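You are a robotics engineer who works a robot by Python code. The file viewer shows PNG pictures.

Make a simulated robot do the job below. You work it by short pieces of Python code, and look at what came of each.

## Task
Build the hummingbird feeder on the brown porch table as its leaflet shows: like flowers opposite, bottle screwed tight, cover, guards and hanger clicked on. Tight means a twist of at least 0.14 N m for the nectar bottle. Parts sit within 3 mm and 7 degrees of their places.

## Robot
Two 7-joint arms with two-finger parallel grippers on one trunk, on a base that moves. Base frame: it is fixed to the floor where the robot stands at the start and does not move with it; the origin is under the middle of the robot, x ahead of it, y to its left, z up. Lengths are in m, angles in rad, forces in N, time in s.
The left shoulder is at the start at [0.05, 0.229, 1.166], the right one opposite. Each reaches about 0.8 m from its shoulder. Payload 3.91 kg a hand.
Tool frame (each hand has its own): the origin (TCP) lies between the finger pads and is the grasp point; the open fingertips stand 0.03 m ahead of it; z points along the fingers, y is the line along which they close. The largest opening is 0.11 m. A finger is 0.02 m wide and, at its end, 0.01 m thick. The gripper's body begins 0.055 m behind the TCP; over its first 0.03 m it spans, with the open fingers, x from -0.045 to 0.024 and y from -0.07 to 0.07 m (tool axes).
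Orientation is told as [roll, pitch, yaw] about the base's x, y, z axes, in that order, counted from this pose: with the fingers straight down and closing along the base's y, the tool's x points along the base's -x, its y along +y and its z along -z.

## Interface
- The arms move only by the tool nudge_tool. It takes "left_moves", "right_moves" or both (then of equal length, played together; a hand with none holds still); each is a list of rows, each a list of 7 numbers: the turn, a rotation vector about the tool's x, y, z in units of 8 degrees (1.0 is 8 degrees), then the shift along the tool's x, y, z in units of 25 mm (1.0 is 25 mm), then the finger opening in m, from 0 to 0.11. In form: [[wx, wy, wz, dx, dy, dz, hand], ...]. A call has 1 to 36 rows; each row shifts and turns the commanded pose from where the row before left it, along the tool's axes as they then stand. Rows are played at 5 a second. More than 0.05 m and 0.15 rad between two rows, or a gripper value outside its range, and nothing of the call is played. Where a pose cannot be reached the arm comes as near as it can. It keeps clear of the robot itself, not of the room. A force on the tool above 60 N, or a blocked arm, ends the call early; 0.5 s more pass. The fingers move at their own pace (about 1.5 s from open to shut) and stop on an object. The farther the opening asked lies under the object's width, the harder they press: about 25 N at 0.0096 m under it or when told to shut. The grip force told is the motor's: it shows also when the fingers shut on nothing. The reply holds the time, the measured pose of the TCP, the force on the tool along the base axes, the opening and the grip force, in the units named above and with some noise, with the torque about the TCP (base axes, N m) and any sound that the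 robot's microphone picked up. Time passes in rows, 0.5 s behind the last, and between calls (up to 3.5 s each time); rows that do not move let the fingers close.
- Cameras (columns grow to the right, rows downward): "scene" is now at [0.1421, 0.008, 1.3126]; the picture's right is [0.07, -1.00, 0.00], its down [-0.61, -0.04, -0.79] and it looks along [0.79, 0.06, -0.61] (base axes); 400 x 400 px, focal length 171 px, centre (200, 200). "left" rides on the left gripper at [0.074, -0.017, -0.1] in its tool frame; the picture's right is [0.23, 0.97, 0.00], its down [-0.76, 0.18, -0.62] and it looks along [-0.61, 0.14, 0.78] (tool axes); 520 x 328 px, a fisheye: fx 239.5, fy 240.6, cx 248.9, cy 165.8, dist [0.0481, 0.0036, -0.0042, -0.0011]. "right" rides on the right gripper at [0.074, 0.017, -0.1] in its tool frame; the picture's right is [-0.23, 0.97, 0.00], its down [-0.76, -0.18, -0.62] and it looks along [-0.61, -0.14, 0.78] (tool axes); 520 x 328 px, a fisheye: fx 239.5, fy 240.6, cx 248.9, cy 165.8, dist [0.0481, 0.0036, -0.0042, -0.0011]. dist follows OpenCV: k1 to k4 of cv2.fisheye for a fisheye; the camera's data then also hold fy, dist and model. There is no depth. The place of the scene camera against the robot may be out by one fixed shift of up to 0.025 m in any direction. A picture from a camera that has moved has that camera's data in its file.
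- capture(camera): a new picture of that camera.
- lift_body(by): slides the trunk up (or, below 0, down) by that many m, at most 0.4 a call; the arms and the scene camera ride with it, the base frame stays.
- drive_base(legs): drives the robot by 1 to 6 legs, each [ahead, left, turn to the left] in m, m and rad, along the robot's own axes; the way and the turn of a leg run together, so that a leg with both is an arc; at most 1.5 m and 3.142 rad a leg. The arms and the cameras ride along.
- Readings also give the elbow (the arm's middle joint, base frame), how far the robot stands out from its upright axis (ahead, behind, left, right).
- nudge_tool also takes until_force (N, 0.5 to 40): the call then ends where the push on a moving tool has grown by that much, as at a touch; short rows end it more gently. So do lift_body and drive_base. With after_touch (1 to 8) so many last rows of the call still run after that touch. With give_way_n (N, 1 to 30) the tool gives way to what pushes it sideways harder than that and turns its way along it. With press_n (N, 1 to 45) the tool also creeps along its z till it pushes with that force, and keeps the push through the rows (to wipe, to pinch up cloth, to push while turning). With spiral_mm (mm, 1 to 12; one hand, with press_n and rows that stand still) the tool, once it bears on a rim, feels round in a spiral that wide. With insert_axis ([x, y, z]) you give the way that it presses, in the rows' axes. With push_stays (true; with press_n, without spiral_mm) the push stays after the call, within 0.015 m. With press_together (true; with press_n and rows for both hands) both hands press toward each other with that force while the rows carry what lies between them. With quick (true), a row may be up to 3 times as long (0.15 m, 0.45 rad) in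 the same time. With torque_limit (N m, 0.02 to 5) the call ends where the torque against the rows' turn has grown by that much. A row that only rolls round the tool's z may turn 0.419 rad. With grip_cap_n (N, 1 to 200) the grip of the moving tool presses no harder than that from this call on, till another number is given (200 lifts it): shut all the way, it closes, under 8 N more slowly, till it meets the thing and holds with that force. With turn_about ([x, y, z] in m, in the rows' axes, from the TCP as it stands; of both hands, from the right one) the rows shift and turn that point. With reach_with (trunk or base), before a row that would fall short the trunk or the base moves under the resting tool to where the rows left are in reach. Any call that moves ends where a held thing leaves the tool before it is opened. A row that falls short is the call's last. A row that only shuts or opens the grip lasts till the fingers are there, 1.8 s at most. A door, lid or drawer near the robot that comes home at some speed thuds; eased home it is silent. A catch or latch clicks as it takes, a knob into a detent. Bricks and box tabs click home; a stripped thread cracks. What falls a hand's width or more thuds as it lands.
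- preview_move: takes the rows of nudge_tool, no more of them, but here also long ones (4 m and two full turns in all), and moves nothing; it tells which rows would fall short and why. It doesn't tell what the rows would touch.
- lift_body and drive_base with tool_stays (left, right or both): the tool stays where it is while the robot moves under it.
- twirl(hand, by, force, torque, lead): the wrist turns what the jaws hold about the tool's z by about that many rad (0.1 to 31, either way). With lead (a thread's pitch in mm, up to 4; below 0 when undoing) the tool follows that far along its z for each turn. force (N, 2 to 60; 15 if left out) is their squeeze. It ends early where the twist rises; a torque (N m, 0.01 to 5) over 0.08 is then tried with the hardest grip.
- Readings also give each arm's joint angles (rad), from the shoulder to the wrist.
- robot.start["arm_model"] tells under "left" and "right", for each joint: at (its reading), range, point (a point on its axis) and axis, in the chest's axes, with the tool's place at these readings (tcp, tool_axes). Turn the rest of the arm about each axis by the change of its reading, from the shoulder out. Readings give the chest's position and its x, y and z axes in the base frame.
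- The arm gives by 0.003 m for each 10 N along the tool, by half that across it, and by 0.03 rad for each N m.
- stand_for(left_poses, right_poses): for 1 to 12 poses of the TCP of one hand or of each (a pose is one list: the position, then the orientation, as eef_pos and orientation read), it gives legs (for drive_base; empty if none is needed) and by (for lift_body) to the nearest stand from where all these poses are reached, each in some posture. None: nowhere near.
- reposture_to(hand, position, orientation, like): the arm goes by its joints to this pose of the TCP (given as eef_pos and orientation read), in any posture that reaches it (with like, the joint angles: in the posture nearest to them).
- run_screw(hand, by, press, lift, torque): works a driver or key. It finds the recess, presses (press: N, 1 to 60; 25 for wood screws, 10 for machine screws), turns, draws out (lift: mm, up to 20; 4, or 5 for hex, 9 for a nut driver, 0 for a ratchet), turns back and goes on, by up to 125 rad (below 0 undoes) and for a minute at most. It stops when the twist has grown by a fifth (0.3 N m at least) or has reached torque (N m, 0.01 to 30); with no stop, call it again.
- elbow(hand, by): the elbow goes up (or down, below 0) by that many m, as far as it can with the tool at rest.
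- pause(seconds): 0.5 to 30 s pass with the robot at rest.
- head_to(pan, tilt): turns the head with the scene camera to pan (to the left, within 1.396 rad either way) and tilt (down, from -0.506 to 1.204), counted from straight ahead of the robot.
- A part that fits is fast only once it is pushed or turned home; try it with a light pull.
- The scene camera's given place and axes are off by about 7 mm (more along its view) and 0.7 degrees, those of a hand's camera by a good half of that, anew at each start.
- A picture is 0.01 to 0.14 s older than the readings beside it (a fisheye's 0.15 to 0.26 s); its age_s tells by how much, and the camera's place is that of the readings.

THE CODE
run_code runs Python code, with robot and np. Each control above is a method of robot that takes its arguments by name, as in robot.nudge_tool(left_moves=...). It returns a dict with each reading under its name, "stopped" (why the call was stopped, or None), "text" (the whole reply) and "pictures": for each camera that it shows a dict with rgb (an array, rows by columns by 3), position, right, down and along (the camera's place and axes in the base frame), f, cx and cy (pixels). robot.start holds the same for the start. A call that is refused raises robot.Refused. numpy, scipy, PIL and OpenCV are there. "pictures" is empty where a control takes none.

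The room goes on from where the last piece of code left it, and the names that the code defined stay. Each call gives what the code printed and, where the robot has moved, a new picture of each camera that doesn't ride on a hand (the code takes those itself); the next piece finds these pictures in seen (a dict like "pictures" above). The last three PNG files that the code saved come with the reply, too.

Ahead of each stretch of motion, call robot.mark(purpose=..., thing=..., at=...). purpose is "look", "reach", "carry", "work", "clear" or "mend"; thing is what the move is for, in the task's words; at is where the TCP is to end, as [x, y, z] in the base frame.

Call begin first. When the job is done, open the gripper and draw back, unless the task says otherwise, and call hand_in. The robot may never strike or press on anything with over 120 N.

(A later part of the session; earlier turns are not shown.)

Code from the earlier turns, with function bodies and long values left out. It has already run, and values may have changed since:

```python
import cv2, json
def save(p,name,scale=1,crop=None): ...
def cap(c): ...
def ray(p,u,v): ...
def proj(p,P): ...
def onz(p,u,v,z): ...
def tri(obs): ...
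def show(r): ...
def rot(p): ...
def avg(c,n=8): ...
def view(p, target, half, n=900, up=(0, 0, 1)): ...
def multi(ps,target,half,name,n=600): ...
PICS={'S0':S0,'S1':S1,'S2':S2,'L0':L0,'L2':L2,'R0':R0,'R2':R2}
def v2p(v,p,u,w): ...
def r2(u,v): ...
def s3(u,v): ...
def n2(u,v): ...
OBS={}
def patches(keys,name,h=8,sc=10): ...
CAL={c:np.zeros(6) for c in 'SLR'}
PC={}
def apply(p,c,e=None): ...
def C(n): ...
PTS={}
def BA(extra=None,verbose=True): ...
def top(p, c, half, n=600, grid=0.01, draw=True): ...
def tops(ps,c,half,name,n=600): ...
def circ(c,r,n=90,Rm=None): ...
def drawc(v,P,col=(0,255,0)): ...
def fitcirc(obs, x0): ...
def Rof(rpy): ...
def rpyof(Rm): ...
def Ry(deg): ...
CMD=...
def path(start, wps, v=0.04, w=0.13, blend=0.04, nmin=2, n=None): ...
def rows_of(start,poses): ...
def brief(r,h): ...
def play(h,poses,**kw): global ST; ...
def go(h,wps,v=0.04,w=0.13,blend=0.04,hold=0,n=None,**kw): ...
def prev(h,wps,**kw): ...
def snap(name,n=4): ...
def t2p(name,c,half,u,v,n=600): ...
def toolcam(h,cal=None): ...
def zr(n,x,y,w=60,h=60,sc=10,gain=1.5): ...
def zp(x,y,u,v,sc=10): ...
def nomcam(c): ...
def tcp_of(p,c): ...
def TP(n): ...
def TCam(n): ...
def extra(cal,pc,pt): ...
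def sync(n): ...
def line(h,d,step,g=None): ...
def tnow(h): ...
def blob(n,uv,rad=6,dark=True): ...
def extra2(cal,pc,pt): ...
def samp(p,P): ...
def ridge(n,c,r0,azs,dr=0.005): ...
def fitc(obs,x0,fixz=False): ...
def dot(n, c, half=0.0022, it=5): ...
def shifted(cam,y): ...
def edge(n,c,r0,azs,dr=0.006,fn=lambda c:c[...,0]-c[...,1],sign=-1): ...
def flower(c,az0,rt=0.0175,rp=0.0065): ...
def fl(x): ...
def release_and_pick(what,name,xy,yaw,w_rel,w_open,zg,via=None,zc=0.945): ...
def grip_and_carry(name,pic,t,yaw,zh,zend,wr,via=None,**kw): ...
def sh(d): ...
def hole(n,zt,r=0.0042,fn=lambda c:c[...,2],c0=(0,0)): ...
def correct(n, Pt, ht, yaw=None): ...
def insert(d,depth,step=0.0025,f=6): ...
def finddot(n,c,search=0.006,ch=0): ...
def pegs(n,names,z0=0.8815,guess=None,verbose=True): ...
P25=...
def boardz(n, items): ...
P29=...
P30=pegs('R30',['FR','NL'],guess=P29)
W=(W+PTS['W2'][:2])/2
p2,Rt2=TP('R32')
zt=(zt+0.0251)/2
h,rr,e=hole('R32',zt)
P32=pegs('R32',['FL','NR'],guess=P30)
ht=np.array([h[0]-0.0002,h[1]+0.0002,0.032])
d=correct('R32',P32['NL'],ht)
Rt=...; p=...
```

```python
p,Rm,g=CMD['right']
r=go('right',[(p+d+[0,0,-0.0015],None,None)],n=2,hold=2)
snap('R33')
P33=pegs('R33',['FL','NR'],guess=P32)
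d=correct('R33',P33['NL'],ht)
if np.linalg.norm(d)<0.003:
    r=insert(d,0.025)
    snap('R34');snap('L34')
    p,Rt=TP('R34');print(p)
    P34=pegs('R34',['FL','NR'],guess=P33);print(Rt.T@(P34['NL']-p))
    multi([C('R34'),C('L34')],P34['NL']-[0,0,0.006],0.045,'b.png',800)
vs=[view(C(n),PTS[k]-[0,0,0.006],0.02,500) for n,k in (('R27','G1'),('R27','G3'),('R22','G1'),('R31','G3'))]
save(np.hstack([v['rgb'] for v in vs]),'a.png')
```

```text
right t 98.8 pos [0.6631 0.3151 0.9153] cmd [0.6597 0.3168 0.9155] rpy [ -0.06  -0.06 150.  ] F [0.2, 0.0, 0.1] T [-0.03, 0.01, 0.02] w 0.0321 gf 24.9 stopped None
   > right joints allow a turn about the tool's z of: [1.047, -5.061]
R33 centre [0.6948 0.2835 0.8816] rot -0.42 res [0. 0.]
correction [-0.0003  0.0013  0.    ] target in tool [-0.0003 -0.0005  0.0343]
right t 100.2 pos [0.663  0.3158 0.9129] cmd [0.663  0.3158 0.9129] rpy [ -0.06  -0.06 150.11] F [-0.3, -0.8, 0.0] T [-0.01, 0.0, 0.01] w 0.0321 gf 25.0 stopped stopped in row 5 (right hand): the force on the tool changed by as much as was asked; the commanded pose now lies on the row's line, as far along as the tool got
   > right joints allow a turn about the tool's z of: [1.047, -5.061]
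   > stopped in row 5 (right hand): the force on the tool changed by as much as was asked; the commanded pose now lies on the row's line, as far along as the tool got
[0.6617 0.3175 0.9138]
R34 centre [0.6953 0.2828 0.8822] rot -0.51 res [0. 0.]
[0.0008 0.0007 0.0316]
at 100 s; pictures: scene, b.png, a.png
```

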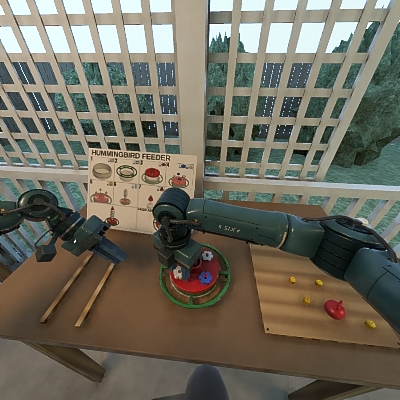

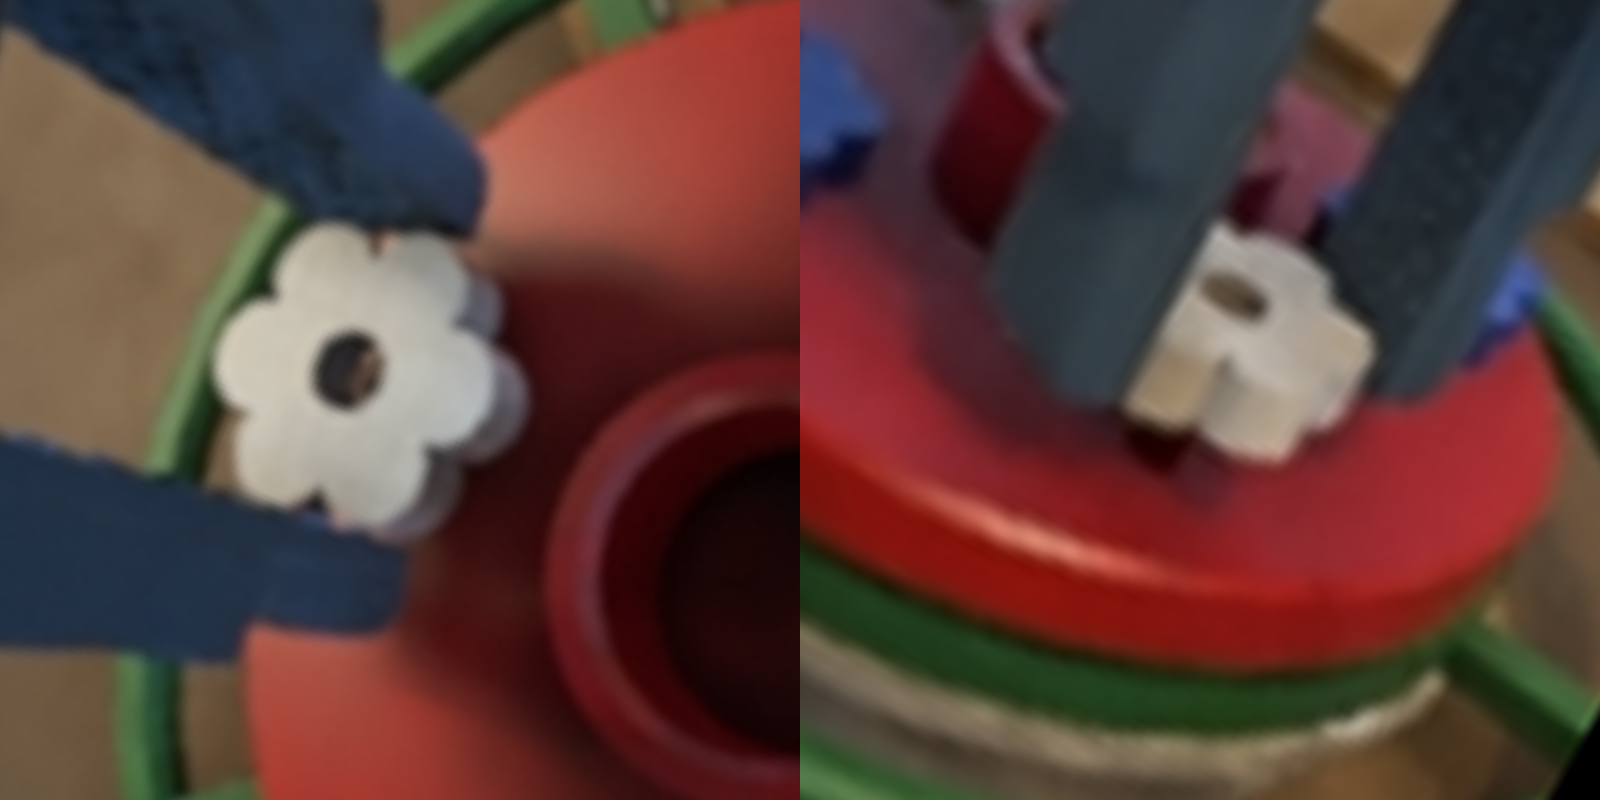

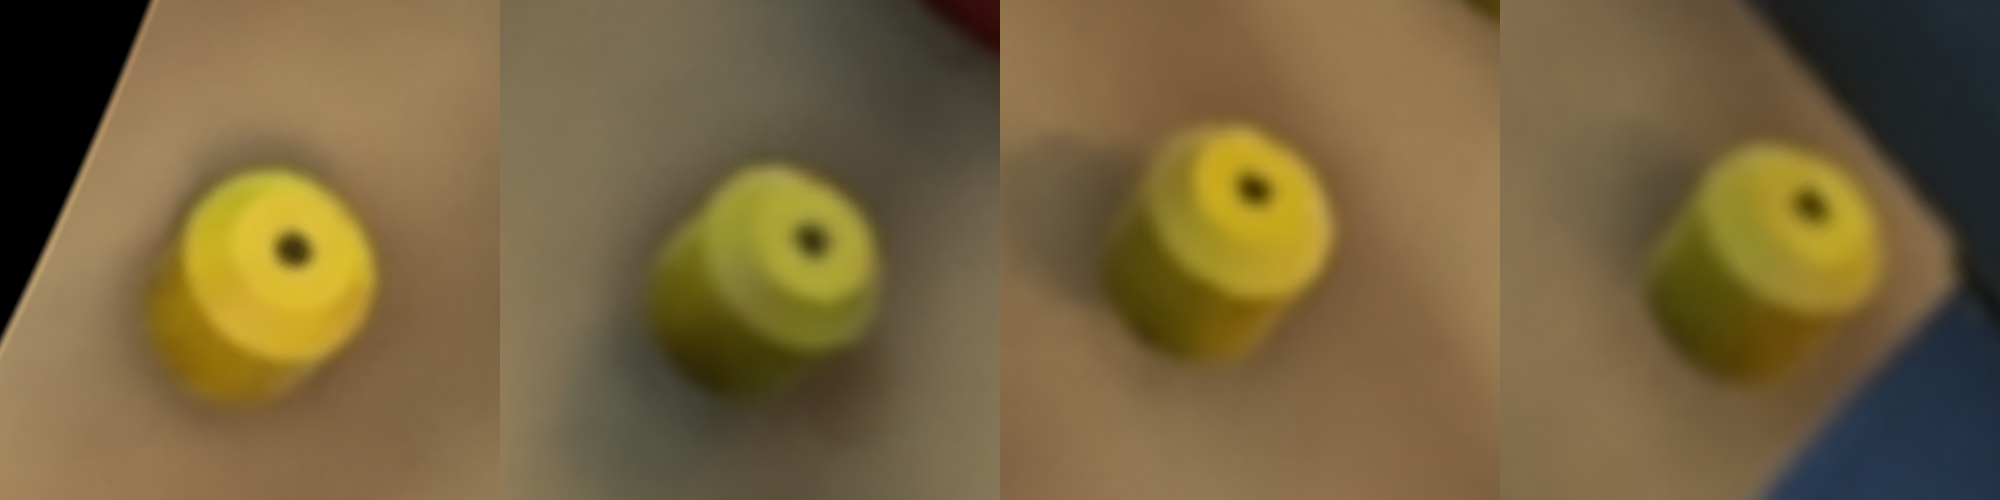

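```python
sync('R34')
d=correct('R34',P34['NL'],ht)
r=insert(d,0.024,f=8)
snap('R35');snap('L35')
p,Rt=TP('R35');print(p)
P35=pegs('R35',['FL','NR'],guess=P34);print(Rt.T@(P35['NL']-p))
multi([C('R35'),C('L35')],P35['NL']-[0,0,0.006],0.045,'b.png',800);
```

```text
sync right [-0.0013  0.0017  0.0009] [ 0.1082  0.091  -0.0347]
correction [ 0.     -0.0003  0.    ] target in tool [0.0008 0.0007 0.0316]
right t 102.8 pos [0.6642 0.3153 0.8979] cmd [0.6642 0.3153 0.8979] rpy [ -0.06  -0.06 150.11] F [-0.3, -1.0, 0.0] T [-0.05, 0.01, 0.0] w 0.0321 gf 25.0 stopped stopped in row 10 (right hand): the force on the tool changed by as much as was asked; the commanded pose now lies on the row's line, as far along as the tool got
   > right joints allow a turn about the tool's z of: [1.222, -5.061]
   > stopped in row 10 (right hand): the force on the tool changed by as much as was asked; the commanded pose now lies on the row's line, as far along as the tool got
[0.6621 0.3175 0.8987]
R35 centre [0.6957 0.2828 0.8816] rot -0.54 res [0. 0.]
[0.0007 0.0006 0.017 ]
at 103 s; pictures: scene, b.png
```

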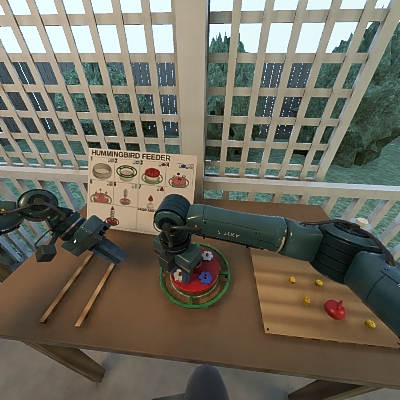

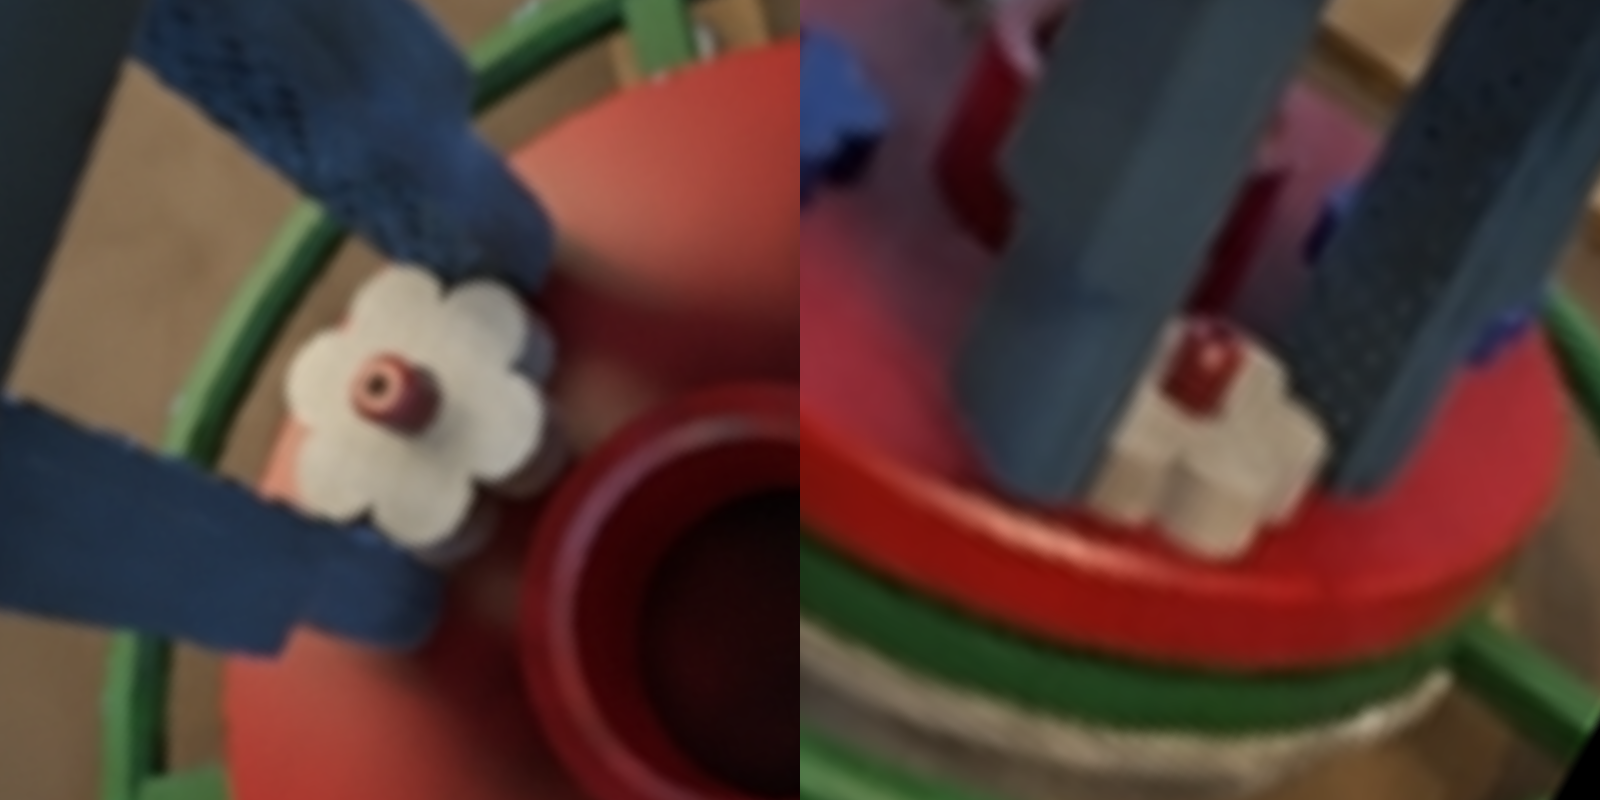

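```python
for n,items in {'R22':[('W2',(910,478),8),('G1',(775,387),3),('G3',(850,306),3),('B2',(993,418),7)],
 'R27':[('W2',(488,549),10),('G1',(281,590),4),('G3',(318,409),3),('G2',(131,479),3)],
 'R31':[('G2',(205,386),3),('G1',(373,445),3),('G3',(386,301),3)]}.items():
    for k,uv,rad in items: OBS[n,k]=blob(n,r2(*uv),rad)
OBS['R27','bNL']=np.array(r2(703,352));OBS['R27','G4']=blob('R27',r2(176,252),2)
for k in [k for k in OBS if k[1] in('cFR','cNL','cNR','cS')]: OBS.pop(k)
CAL0={c:CAL[c].copy() for c in CAL};PC0=dict(PC);PTS0=dict(PTS)
BA(extra)
for n in ('R3','R4','R6','R9','R16','R22','R27','R31'): print(n,PC[n])
PTS1=dict(PTS);CAL1={c:CAL[c].copy() for c in CAL};PC1=dict(PC)
vs=[]
for n,k in (('R27','G1'),('R27','G3'),('R22','G1'),('R31','G3')):
    v=view(C(n),PTS[k]-[0,0,0.006],0.016,500)
    drawc(v,circ(PTS[k]-[0,0,0.014],0.0075,30));drawc(v,circ(PTS[k]-[0,0,0.003],0.0075,30),(255,0,0));drawc(v,[PTS[k]]);vs.append(v)
save(np.hstack([v['rgb'] for v in vs]),'a.png')
CAL.update(CAL0);PC.clear();PC.update(PC0)
```

```text
rms px 0.16219810505558813 []
S [-0.0002 -0.0093 -0.0209  0.0048  0.0153  0.0055] [0.0035 0.0035 0.0025 0.0024 0.0024 0.0013]
L [ 0.0011  0.0117  0.0054  0.0025  0.0027 -0.0053] [0.0024 0.0019 0.0015 0.0004 0.0005 0.0006]
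R [-0.0068  0.0061  0.0017  0.0036  0.0009 -0.0049] [0.0021 0.0015 0.0013 0.0003 0.0005 0.0005]
B1 [0.7454 0.0429 0.8344] [0.0005 0.0004 0.0008]
B2 [0.6101 0.048  0.8346] [0.0005 0.0004 0.0008]
G1 [0.7003 0.0006 0.8406] [0.0005 0.0005 0.0008]
G2 [ 0.6984 -0.0711  0.8407] [0.0005 0.0006 0.0008]
G3 [ 0.6474 -0.0182  0.8406] [0.0005 0.0005 0.0008]
G4 [ 0.6063 -0.1442  0.8408] [0.0006 0.0008 0.0009]
W1 [ 0.7655 -0.0261  0.8346] [0.0005 0.0005 0.0008]
W2 [0.6668 0.0469 0.8345] [0.0005 0.0004 0.0008]
bFL [0.8196 0.094  0.8249] [0.0005 0.0005 0.0009]
bNL [0.5762 0.095  0.8253] [0.0005 0.0005 0.0009]
bNR [ 0.5761 -0.1887  0.825 ] [0.0011 0.0009 0.001 ]
hsL [0.6989 0.3776 0.8211] [0.0008 0.0006 0.0011]
hsR [0.699  0.1862 0.8215] [0.0006 0.0005 0.001 ]
spF [1.0644 0.0555 0.8245] [0.0023 0.0009 0.0018]
spN [0.9005 0.0571 0.8245] [0.0006 0.0007 0.0017]
spR [ 0.9818 -0.0268  0.8244] [0.0013 0.0015 0.0018]
R3 [-0.     -0.0001 -0.0012 -0.0006  0.0008 -0.0001]
R4 [-0.0004  0.0011  0.0013  0.     -0.0005  0.0002]
R6 [-0.0002 -0.0013 -0.0002  0.0016 -0.0007 -0.001 ]
R9 [ 0.0002  0.0001 -0.0009  0.0002  0.0001 -0.0006]
R16 [-0.0009  0.0004  0.0007 -0.0019 -0.0013  0.001 ]
R22 [ 0.0005  0.0002 -0.0005 -0.0003  0.0025  0.0006]
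R27 [-0.0002 -0.0005  0.0012  0.0023 -0.0004  0.0005]
R31 [-0.     -0.0004  0.0004  0.0018  0.     -0.0004]
at 103 s; pictures: a.png
```

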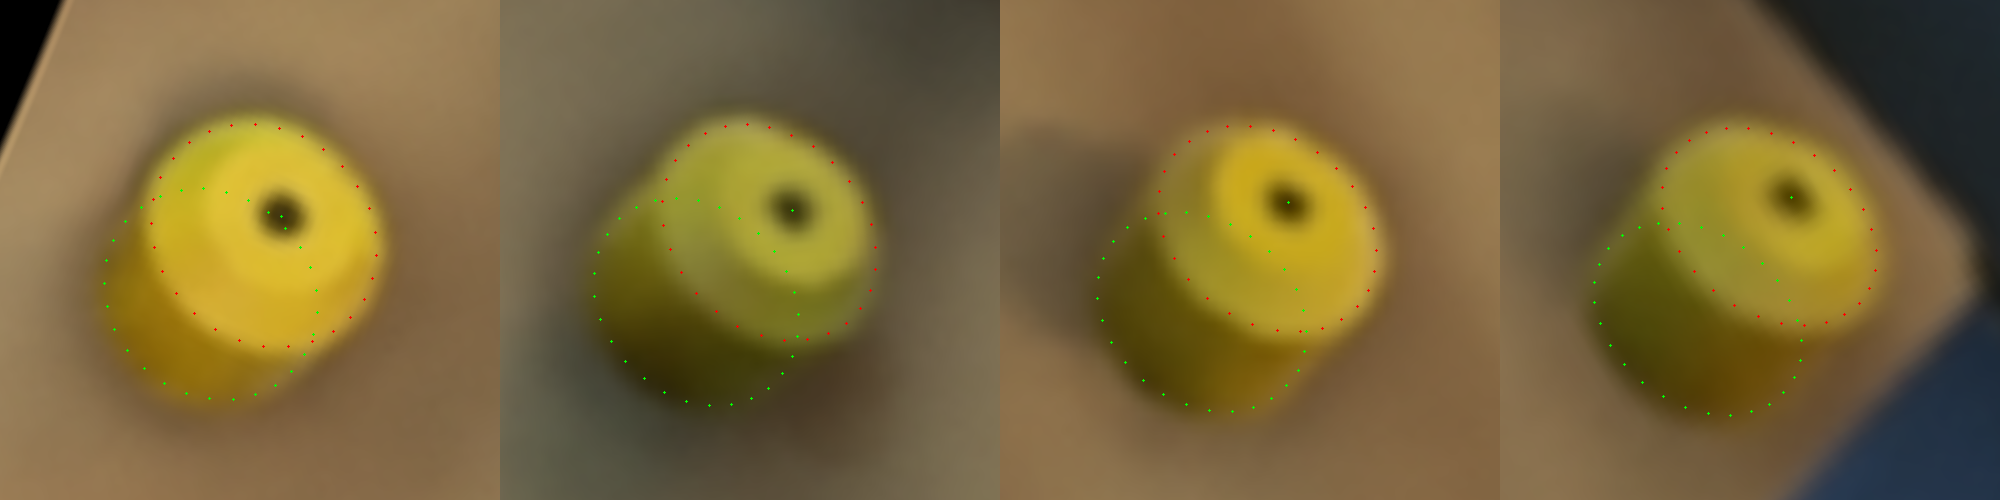

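```python
sync('R35')
def gdot(n,c,search=0.006):
    half=search+0.003;N=int(2*half/0.0001);g=top(C(n),c,half,N,draw=False).astype(np.float32);g=g[...,0]-0.5*g[...,2]
    U,V=np.meshgrid(np.arange(-28,29),np.arange(-28,29));rr=np.hypot(U,V)*0.1
    k=((rr>1.8)&(rr<2.8)).astype(np.float32);k/=k.sum();k2=(rr<0.9).astype(np.float32);k-=k2/k2.sum()
    s=cv2.filter2D(g,-1,k)[30:-30,30:-30];v,u=np.unravel_index(s.argmax(),s.shape)
    return dot(n,np.array([c[0]-(v+30-N/2)*0.0001,c[1]-(u+30-N/2)*0.0001,c[2]]),0.0024)
def guard_in_hand(n,zt):
    p,Rt=TP(n);return Rt.T@(gdot(n,p+Rt@[0,0,zt])-p)
def showguard(n,h,Pt,nl,name='a.png'):
    p,Rt=TP(n);c=p+Rt@h
    v=view(C(n),c+[0,0,-0.012],0.028,800);v['rgb']=(255*(v['rgb']/255)**0.7).astype(np.uint8)
    drawc(v,circ(p+Rt@(h+[0,0,0.014]),0.008,30));drawc(v,circ(p+Rt@(h+[0,0,0.003]),0.008,30),(255,0,0));drawc(v,[c]);drawc(v,circ(Pt,0.0036,16),(0,255,255))
    w=view(C(nl),c+[0,0,-0.012],0.04,800)
    save(np.hstack([v['rgb'],w['rgb']]),name)
r=release_and_pick('white flower','yellow bee guard',PTS['G1'][:2]+[-0.002,0],-180,0.044,0.03,0.8605)
ok=grip_and_carry('yellow bee guard','R36',P35['NL'][:2],-210,0.918,0.906,(0.012,0.02))
snap('R37');snap('L37')
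save(np.vstack([rot(PICS['R36']),rot(PICS['R37'])]),'r.png',2)
zt=TP('R36')[0][2]-0.8421
h=guard_in_hand('R37',zt);print(zt,guard_in_hand('R36',zt),h)
P37=pegs('R37',['FL','NR'],guess=P35)
ht=h+[-0.0002,0.0002,0.014]
d=correct('R37',P37['NL'],ht)
showguard('R37',h,P37['NL'],'L37')
```

```text
sync right [-0.0021  0.0022  0.0008] [ 0.0944 -0.0116 -0.0529]
right t 103.5 pos [0.6642 0.3153 0.8979] cmd [0.6621 0.3175 0.8987] rpy [ -0.06  -0.06 150.11] F [-0.3, -0.2, -0.2] T [0.0, -0.03, 0.0] w 0.0444 gf 0.1 stopped None
   > right joints allow a turn about the tool's z of: [1.222, -5.061]
right t 106.5 pos [ 0.6977 -0.0012  0.8583] cmd [0.6983 0.0006 0.8605] rpy [  0.11  -0.29 179.97] F [0.4, 0.5, 0.0] T [-0.02, 0.01, -0.04] w 0.031 gf 0.0 stopped None
   > right joints allow a turn about the tool's z of: [2.094, -3.84]
right t 107.7 pos [ 0.6976 -0.001   0.8584] cmd [0.6983 0.0006 0.8605] rpy [  0.11  -0.29 179.97] F [-0.2, -0.1, 0.0] T [0.03, 0.02, 0.03] w 0.0145 gf 25.4 stopped None
   > right joints allow a turn about the tool's z of: [2.094, -3.84]
sync right [-0.0031 -0.0003 -0.0019] [-0.2072  0.2995 -0.0842]
right t 110.8 pos [0.6653 0.3168 0.9196] cmd [0.6625 0.3167 0.918 ] rpy [  0.    -0.11 149.94] F [0.4, -1.2, -0.6] T [-0.03, -0.01, 0.02] w 0.0145 gf 25.7 stopped None
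   > right joints allow a turn about the tool's z of: [1.047, -5.061]
0.016526349316529965 [0.0036 0.0004 0.0165] [0.0037 0.0002 0.0165]
R37 centre [0.6945 0.2831 0.8806] rot -0.59 res [0. 0.]
correction [-0.0043  0.0022  0.    ] target in tool [-0.0013  0.0007  0.0382]
at 111 s; pictures: scene, r.png, a.png
```

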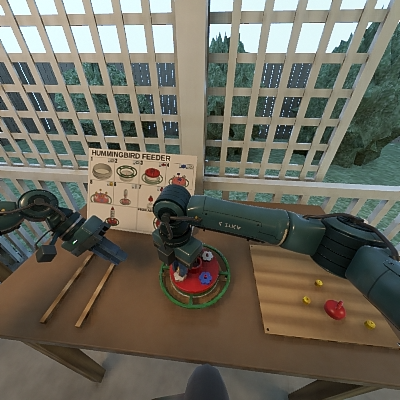

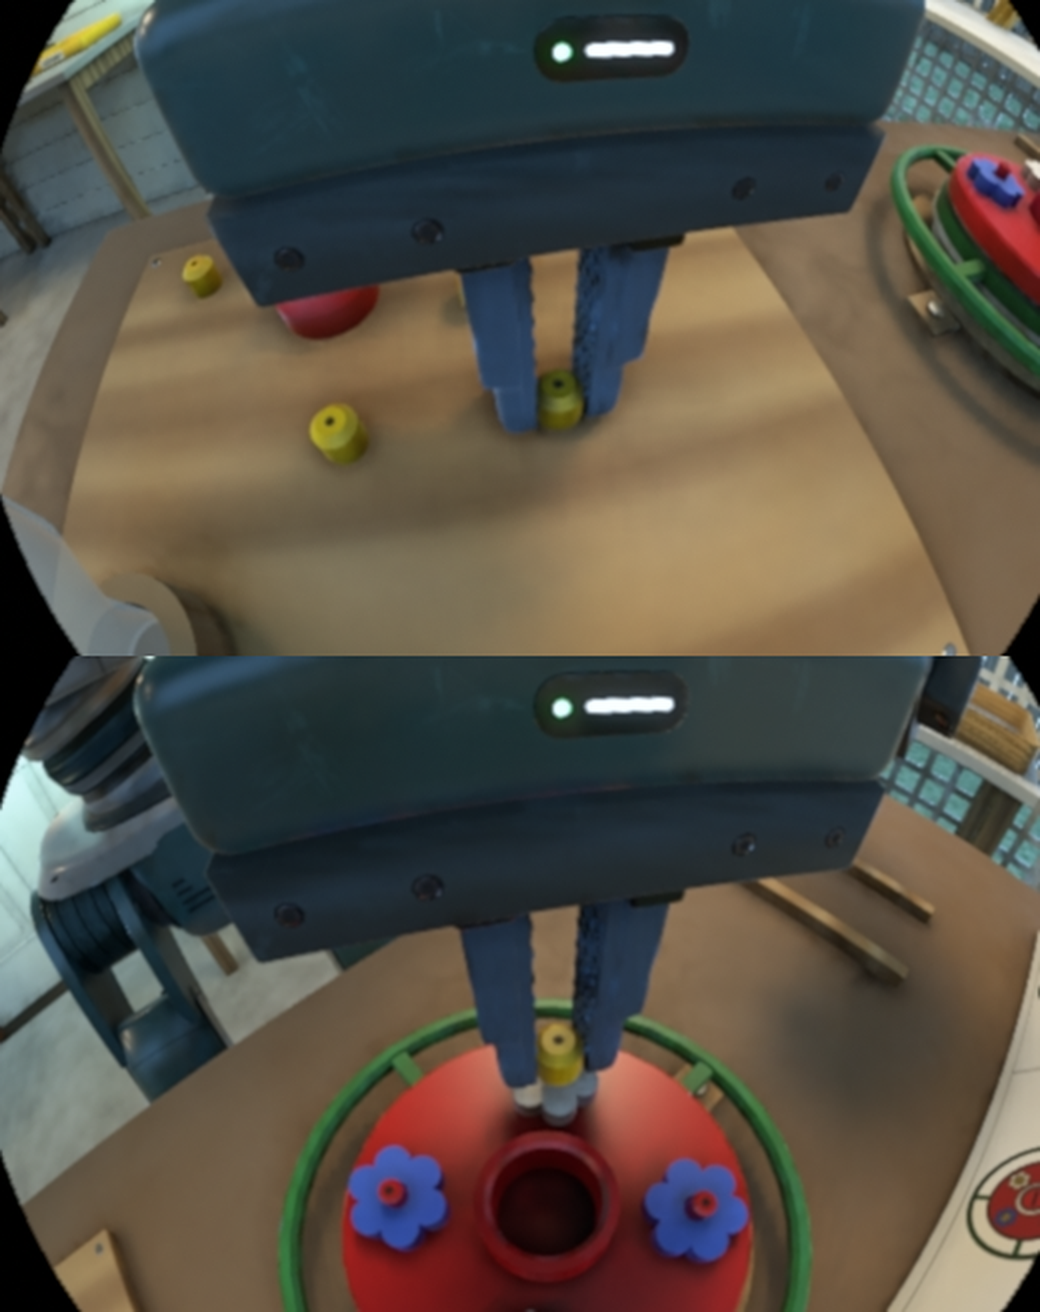

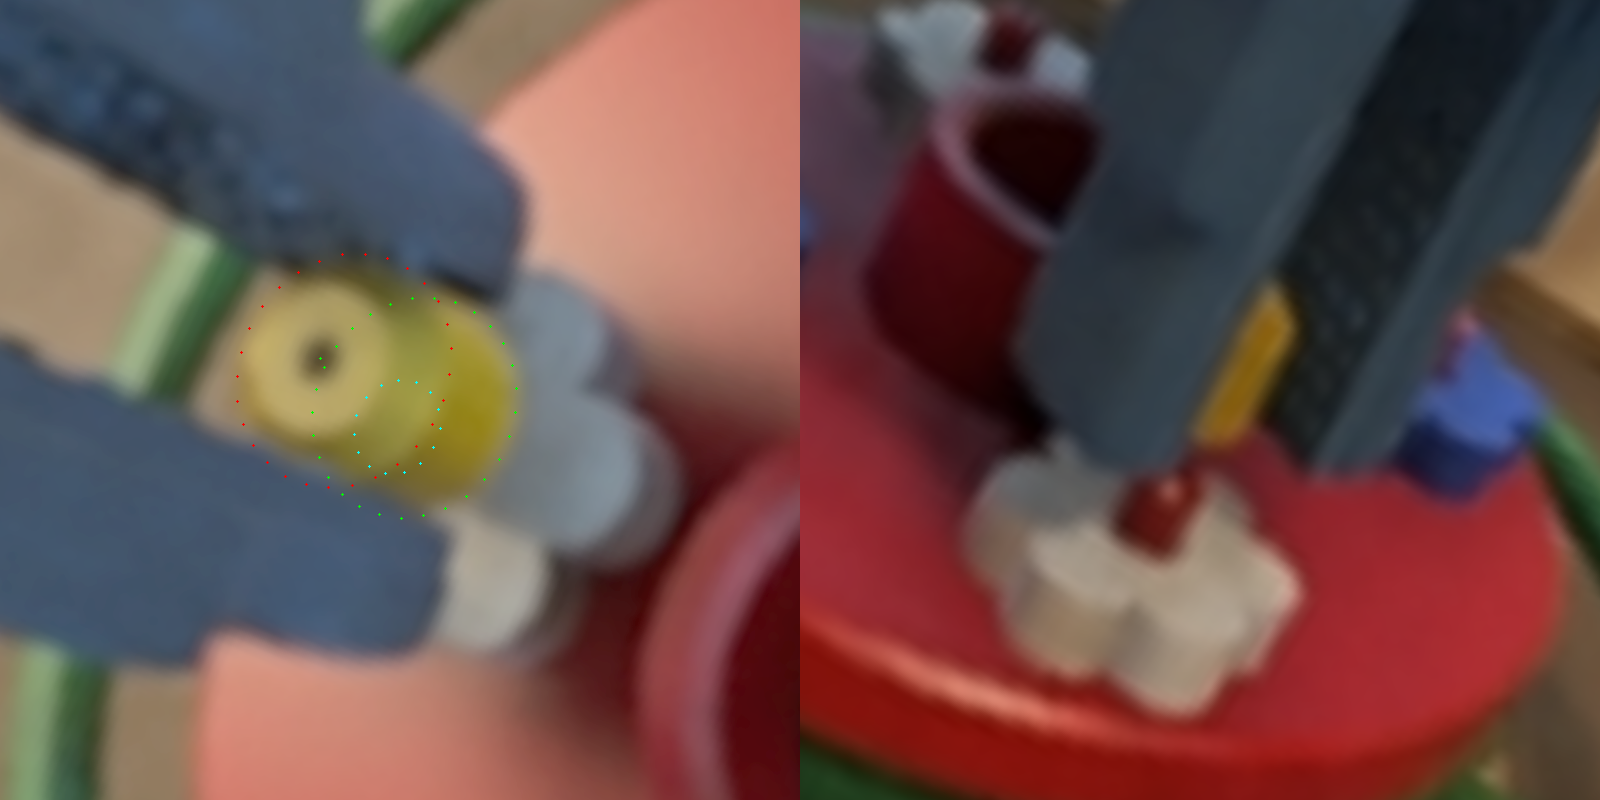

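```python
p,Rm,g=CMD['right']
r=go('right',[(p+d+[0,0,-0.0052],None,None)],n=2,hold=2)
snap('R38');snap('L38')
P38=pegs('R38',['FL','NR'],guess=P37)
d=correct('R38',P38['NL'],ht)
showguard('R38',h,P38['NL'],'L38')
if np.linalg.norm(d)<0.003:
    robot.mark(purpose="work",thing="yellow bee guard",at=fl([*(CMD['right'][0]+d)[:2],0.905]))
    r=insert(d,0.018,step=0.002,f=10)
    snap('R39');snap('L39')
    p,Rt=TP('R39');print(p)
    P39=pegs('R39',['FL','NR'],guess=P38);print(Rt.T@(P39['NL']-p),guard_in_hand('R39',zt))
    showguard('R39',h,P39['NL'],'L39','b.png')
```

```text
right t 111.7 pos [0.6613 0.3175 0.9143] cmd [0.6582 0.3188 0.9128] rpy [  0.     0.   150.06] F [-0.7, 0.1, 0.3] T [0.03, -0.03, -0.03] w 0.0145 gf 25.2 stopped None
   > right joints allow a turn about the tool's z of: [1.047, -5.061]
R38 centre [0.6954 0.2829 0.8816] rot -0.61 res [0. 0.]
correction [-0.0007 -0.0001  0.    ] target in tool [0.0029 0.0009 0.0335]
right t 114.0 pos [0.6608 0.3174 0.9057] cmd [0.6608 0.3174 0.9057] rpy [  0.    -0.11 150.06] F [-0.7, -0.3, 1.5] T [-0.01, 0.02, 0.02] w 0.0145 gf 24.9 stopped stopped in row 9 (right hand): the force on the tool changed by as much as was asked; the commanded pose now lies on the row's line, as far along as the tool got
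   > right joints allow a turn about the tool's z of: [1.047, -5.061]
   > heard: snap
   > stopped in row 9 (right hand): the force on the tool changed by as much as was asked; the commanded pose now lies on the row's line, as far along as the tool got
[0.6589 0.3174 0.9062]
R39 centre [0.6947 0.2817 0.8813] rot -0.53 res [0. 0.]
[0.0031 0.0003 0.0249] [0.0037 0.0002 0.0165]
at 114 s; pictures: scene, a.png, b.png
```

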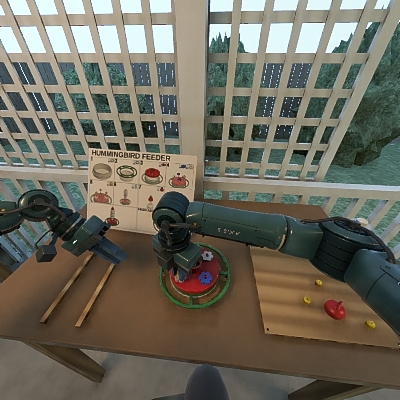

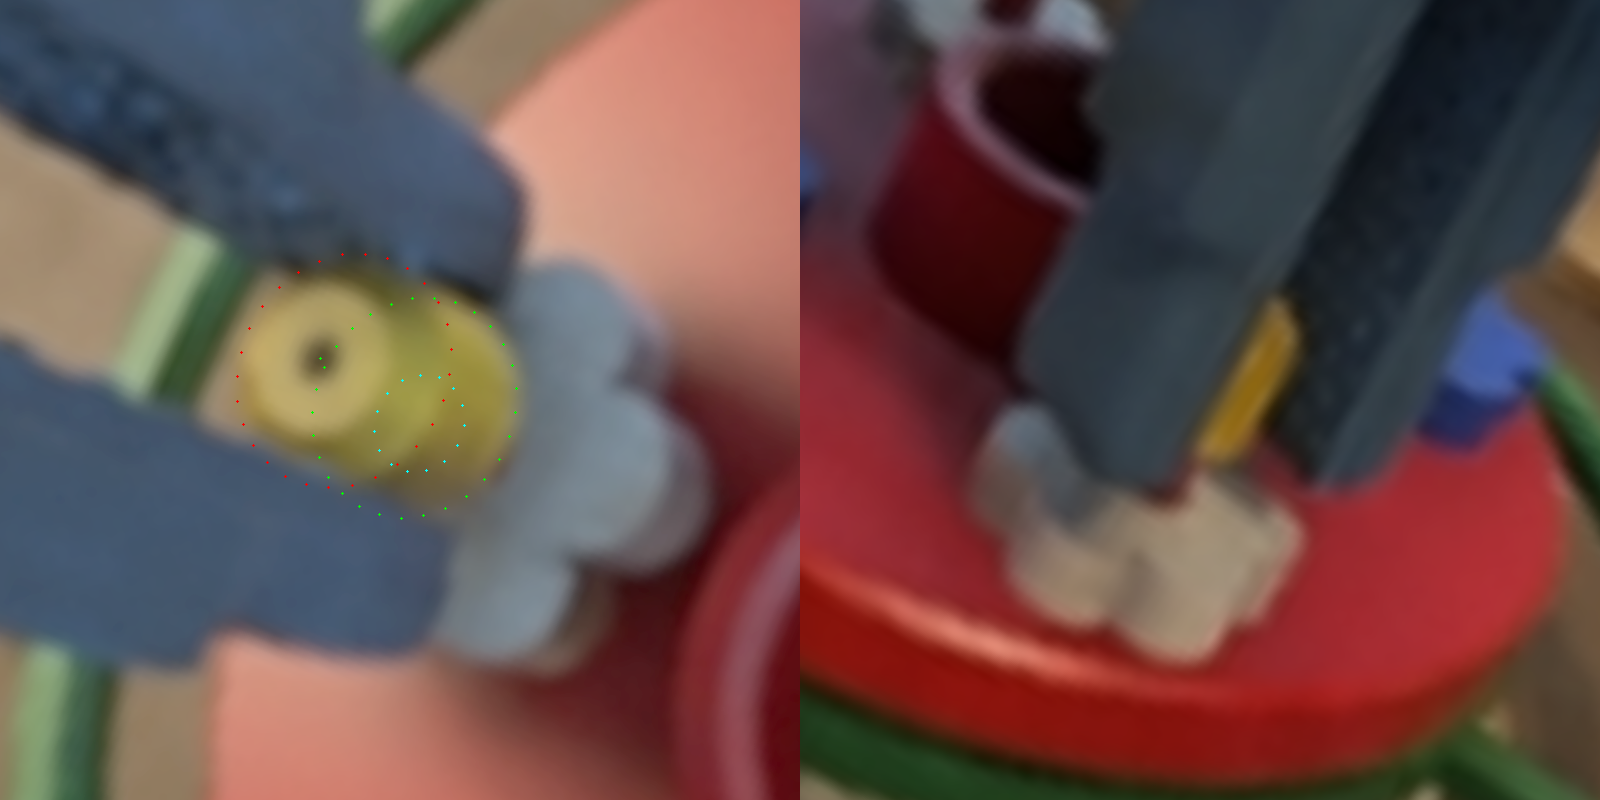

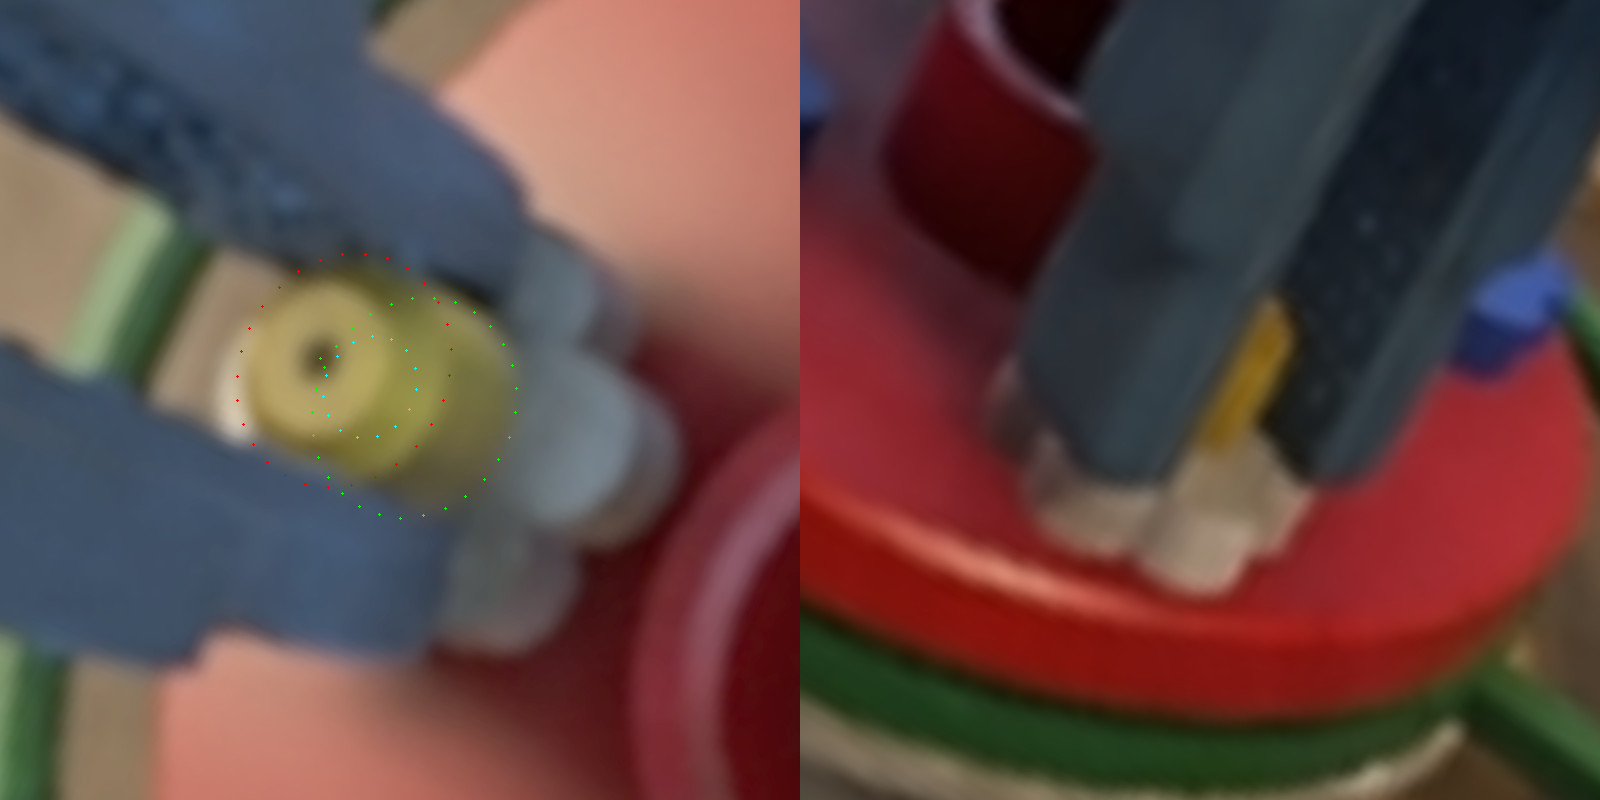

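```python
def pull(pic,Pprev,names,key,dz=0.003):
    p,Rm,g=CMD['right']
    r=play('right',[(p+[0,0,dz/2],Rm,g)]+[(p+[0,0,dz],Rm,g)]*3)
    snap(pic);q,Rt=TP(pic);P=pegs(pic,names,guess=Pprev);print('tcp',q,'peg in tool under pull',Rt.T@(P[key]-q))
    r=play('right',[(p+[0,0,dz/2],Rm,g),(p,Rm,g)])
sync('R39')
pull('R40',P39,['FL','NR'],'NL')
```

```text
sync right [-0.0019 -0.      0.0005] [ 0.0456  0.0068 -0.054 ]
right t 114.9 pos [0.6607 0.3173 0.908 ] cmd [0.6589 0.3174 0.9092] rpy [  0.    -0.23 150.06] F [0.9, -0.1, -1.9] T [0.09, 0.07, 0.0] w 0.0145 gf 25.0 stopped None
   > right joints allow a turn about the tool's z of: [1.047, -5.061]
R40 centre [0.6953 0.2831 0.883 ] rot -0.54 res [0. 0.]
tcp [0.6594 0.3187 0.9085] peg in tool under pull [0.0033 0.0002 0.0255]
right t 115.6 pos [0.6611 0.3173 0.906 ] cmd [0.6589 0.3174 0.9062] rpy [  0.    -0.11 150.06] F [-0.6, 0.5, 0.4] T [-0.01, 0.0, -0.02] w 0.0145 gf 24.6 stopped None
   > right joints allow a turn about the tool's z of: [1.047, -5.061]
at 116 s; pictures: scene
```

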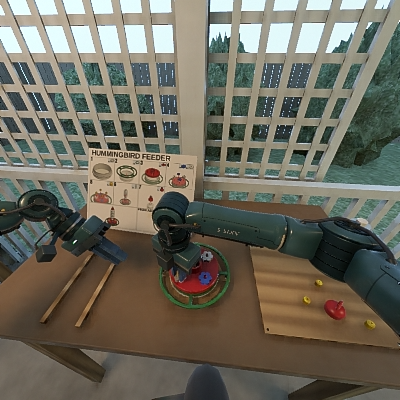

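```python
def guard_fetch(prev_what,gname,off,yaw_pick,Pprev,key,yaw_place,names,i,via=None,via2=None):
    release_and_pick(prev_what,'yellow bee guard',PTS[gname][:2]+off,yaw_pick,0.027,0.03,0.861,via=via)
    p,Rm,g=CMD['right']
    r=play('right',[(p,Rm,0.0)]*3)
    n=f'R{i}';snap(n,3)
    if not 0.012<r['right_gripper_width']<0.02:
        print('BAD GRIP');save(rot(PICS[n]),'r.png',2);return None
    q=TP(n)[0];zt=q[2]-0.8418;h=guard_in_hand(n,zt);print('tcp',q,'guard in hand',h)
    if abs(h[0])>0.0055:
        print('OFF CENTRE');save(rot(PICS[n]),'r.png',2);return None
    CMD['right'][0]=(q+p)/2;p=CMD['right'][0]
    t=Pprev[key]-Ry(yaw_place)@(h+[0,0,0.014+0.0055]);t[2]=0.8816+h[2]+0.014+0.0055
    robot.mark(purpose="carry",thing='yellow bee guard',at=fl([t[0],t[1],0.907]))
    go('right',[([p[0],p[1],0.945],None,None)]+(via2 or [])+[([t[0],t[1],0.96],Ry(yaw_place),None),(t,None,None)],blend=0.035,hold=2)
    m=f'R{i+1}';snap(m);snap(f'L{i+1}')
    save(np.vstack([rot(PICS[n]),rot(PICS[m])]),'r.png',2)
    h=guard_in_hand(m,zt);print('guard in hand',h)
    P=pegs(m,names,guess=Pprev);ht=h+[-0.0003,0.0002,0.014];d=correct(m,P[key],ht)
    showguard(m,h,P[key],f'L{i+1}')
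    return h,ht,P,d
res=guard_fetch('yellow bee guard','G3',[0,0],-160,P39,'NR',-140,['FR','NL'],41)
```

```text
right t 116.3 pos [0.6611 0.3173 0.906 ] cmd [0.6589 0.3174 0.9062] rpy [  0.    -0.11 150.06] F [-1.4, -0.2, 0.2] T [0.0, 0.0, -0.02] w 0.0268 gf 0.0 stopped None
   > right joints allow a turn about the tool's z of: [1.047, -5.061]
right t 119.4 pos [ 0.6491 -0.0193  0.8597] cmd [ 0.6474 -0.0182  0.861 ] rpy [   0.      0.29 -160.03] F [0.1, 0.2, 0.3] T [0.02, -0.03, 0.02] w 0.0296 gf 0.0 stopped None
   > right joints allow a turn about the tool's z of: [2.443, -3.665]
right t 120.5 pos [ 0.6492 -0.019   0.8596] cmd [ 0.6474 -0.0182  0.861 ] rpy [   0.      0.29 -160.03] F [0.3, -0.2, 0.0] T [0.01, 0.03, -0.01] w 0.0146 gf 25.1 stopped None
   > right joints allow a turn about the tool's z of: [2.443, -3.665]
tcp [ 0.6471 -0.0156  0.8619] guard in hand [-0.0018  0.0002  0.02  ]
right t 123.5 pos [0.6627 0.2488 0.9204] cmd [0.6621 0.2498 0.9211] rpy [   0.29    0.46 -140.32] F [0.7, 0.3, -0.5] T [0.0, 0.01, 0.02] w 0.0146 gf 25.5 stopped None
   > right joints allow a turn about the tool's z of: [2.269, -3.84]
guard in hand [-0.0016  0.0002  0.02  ]
R42 centre [0.6956 0.2818 0.8872] rot 0.33 res [0. 0.]
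correction [0.0008 0.0012 0.    ] target in tool [-0.0006 -0.0001  0.0333]
at 124 s; pictures: scene, r.png, a.png
```

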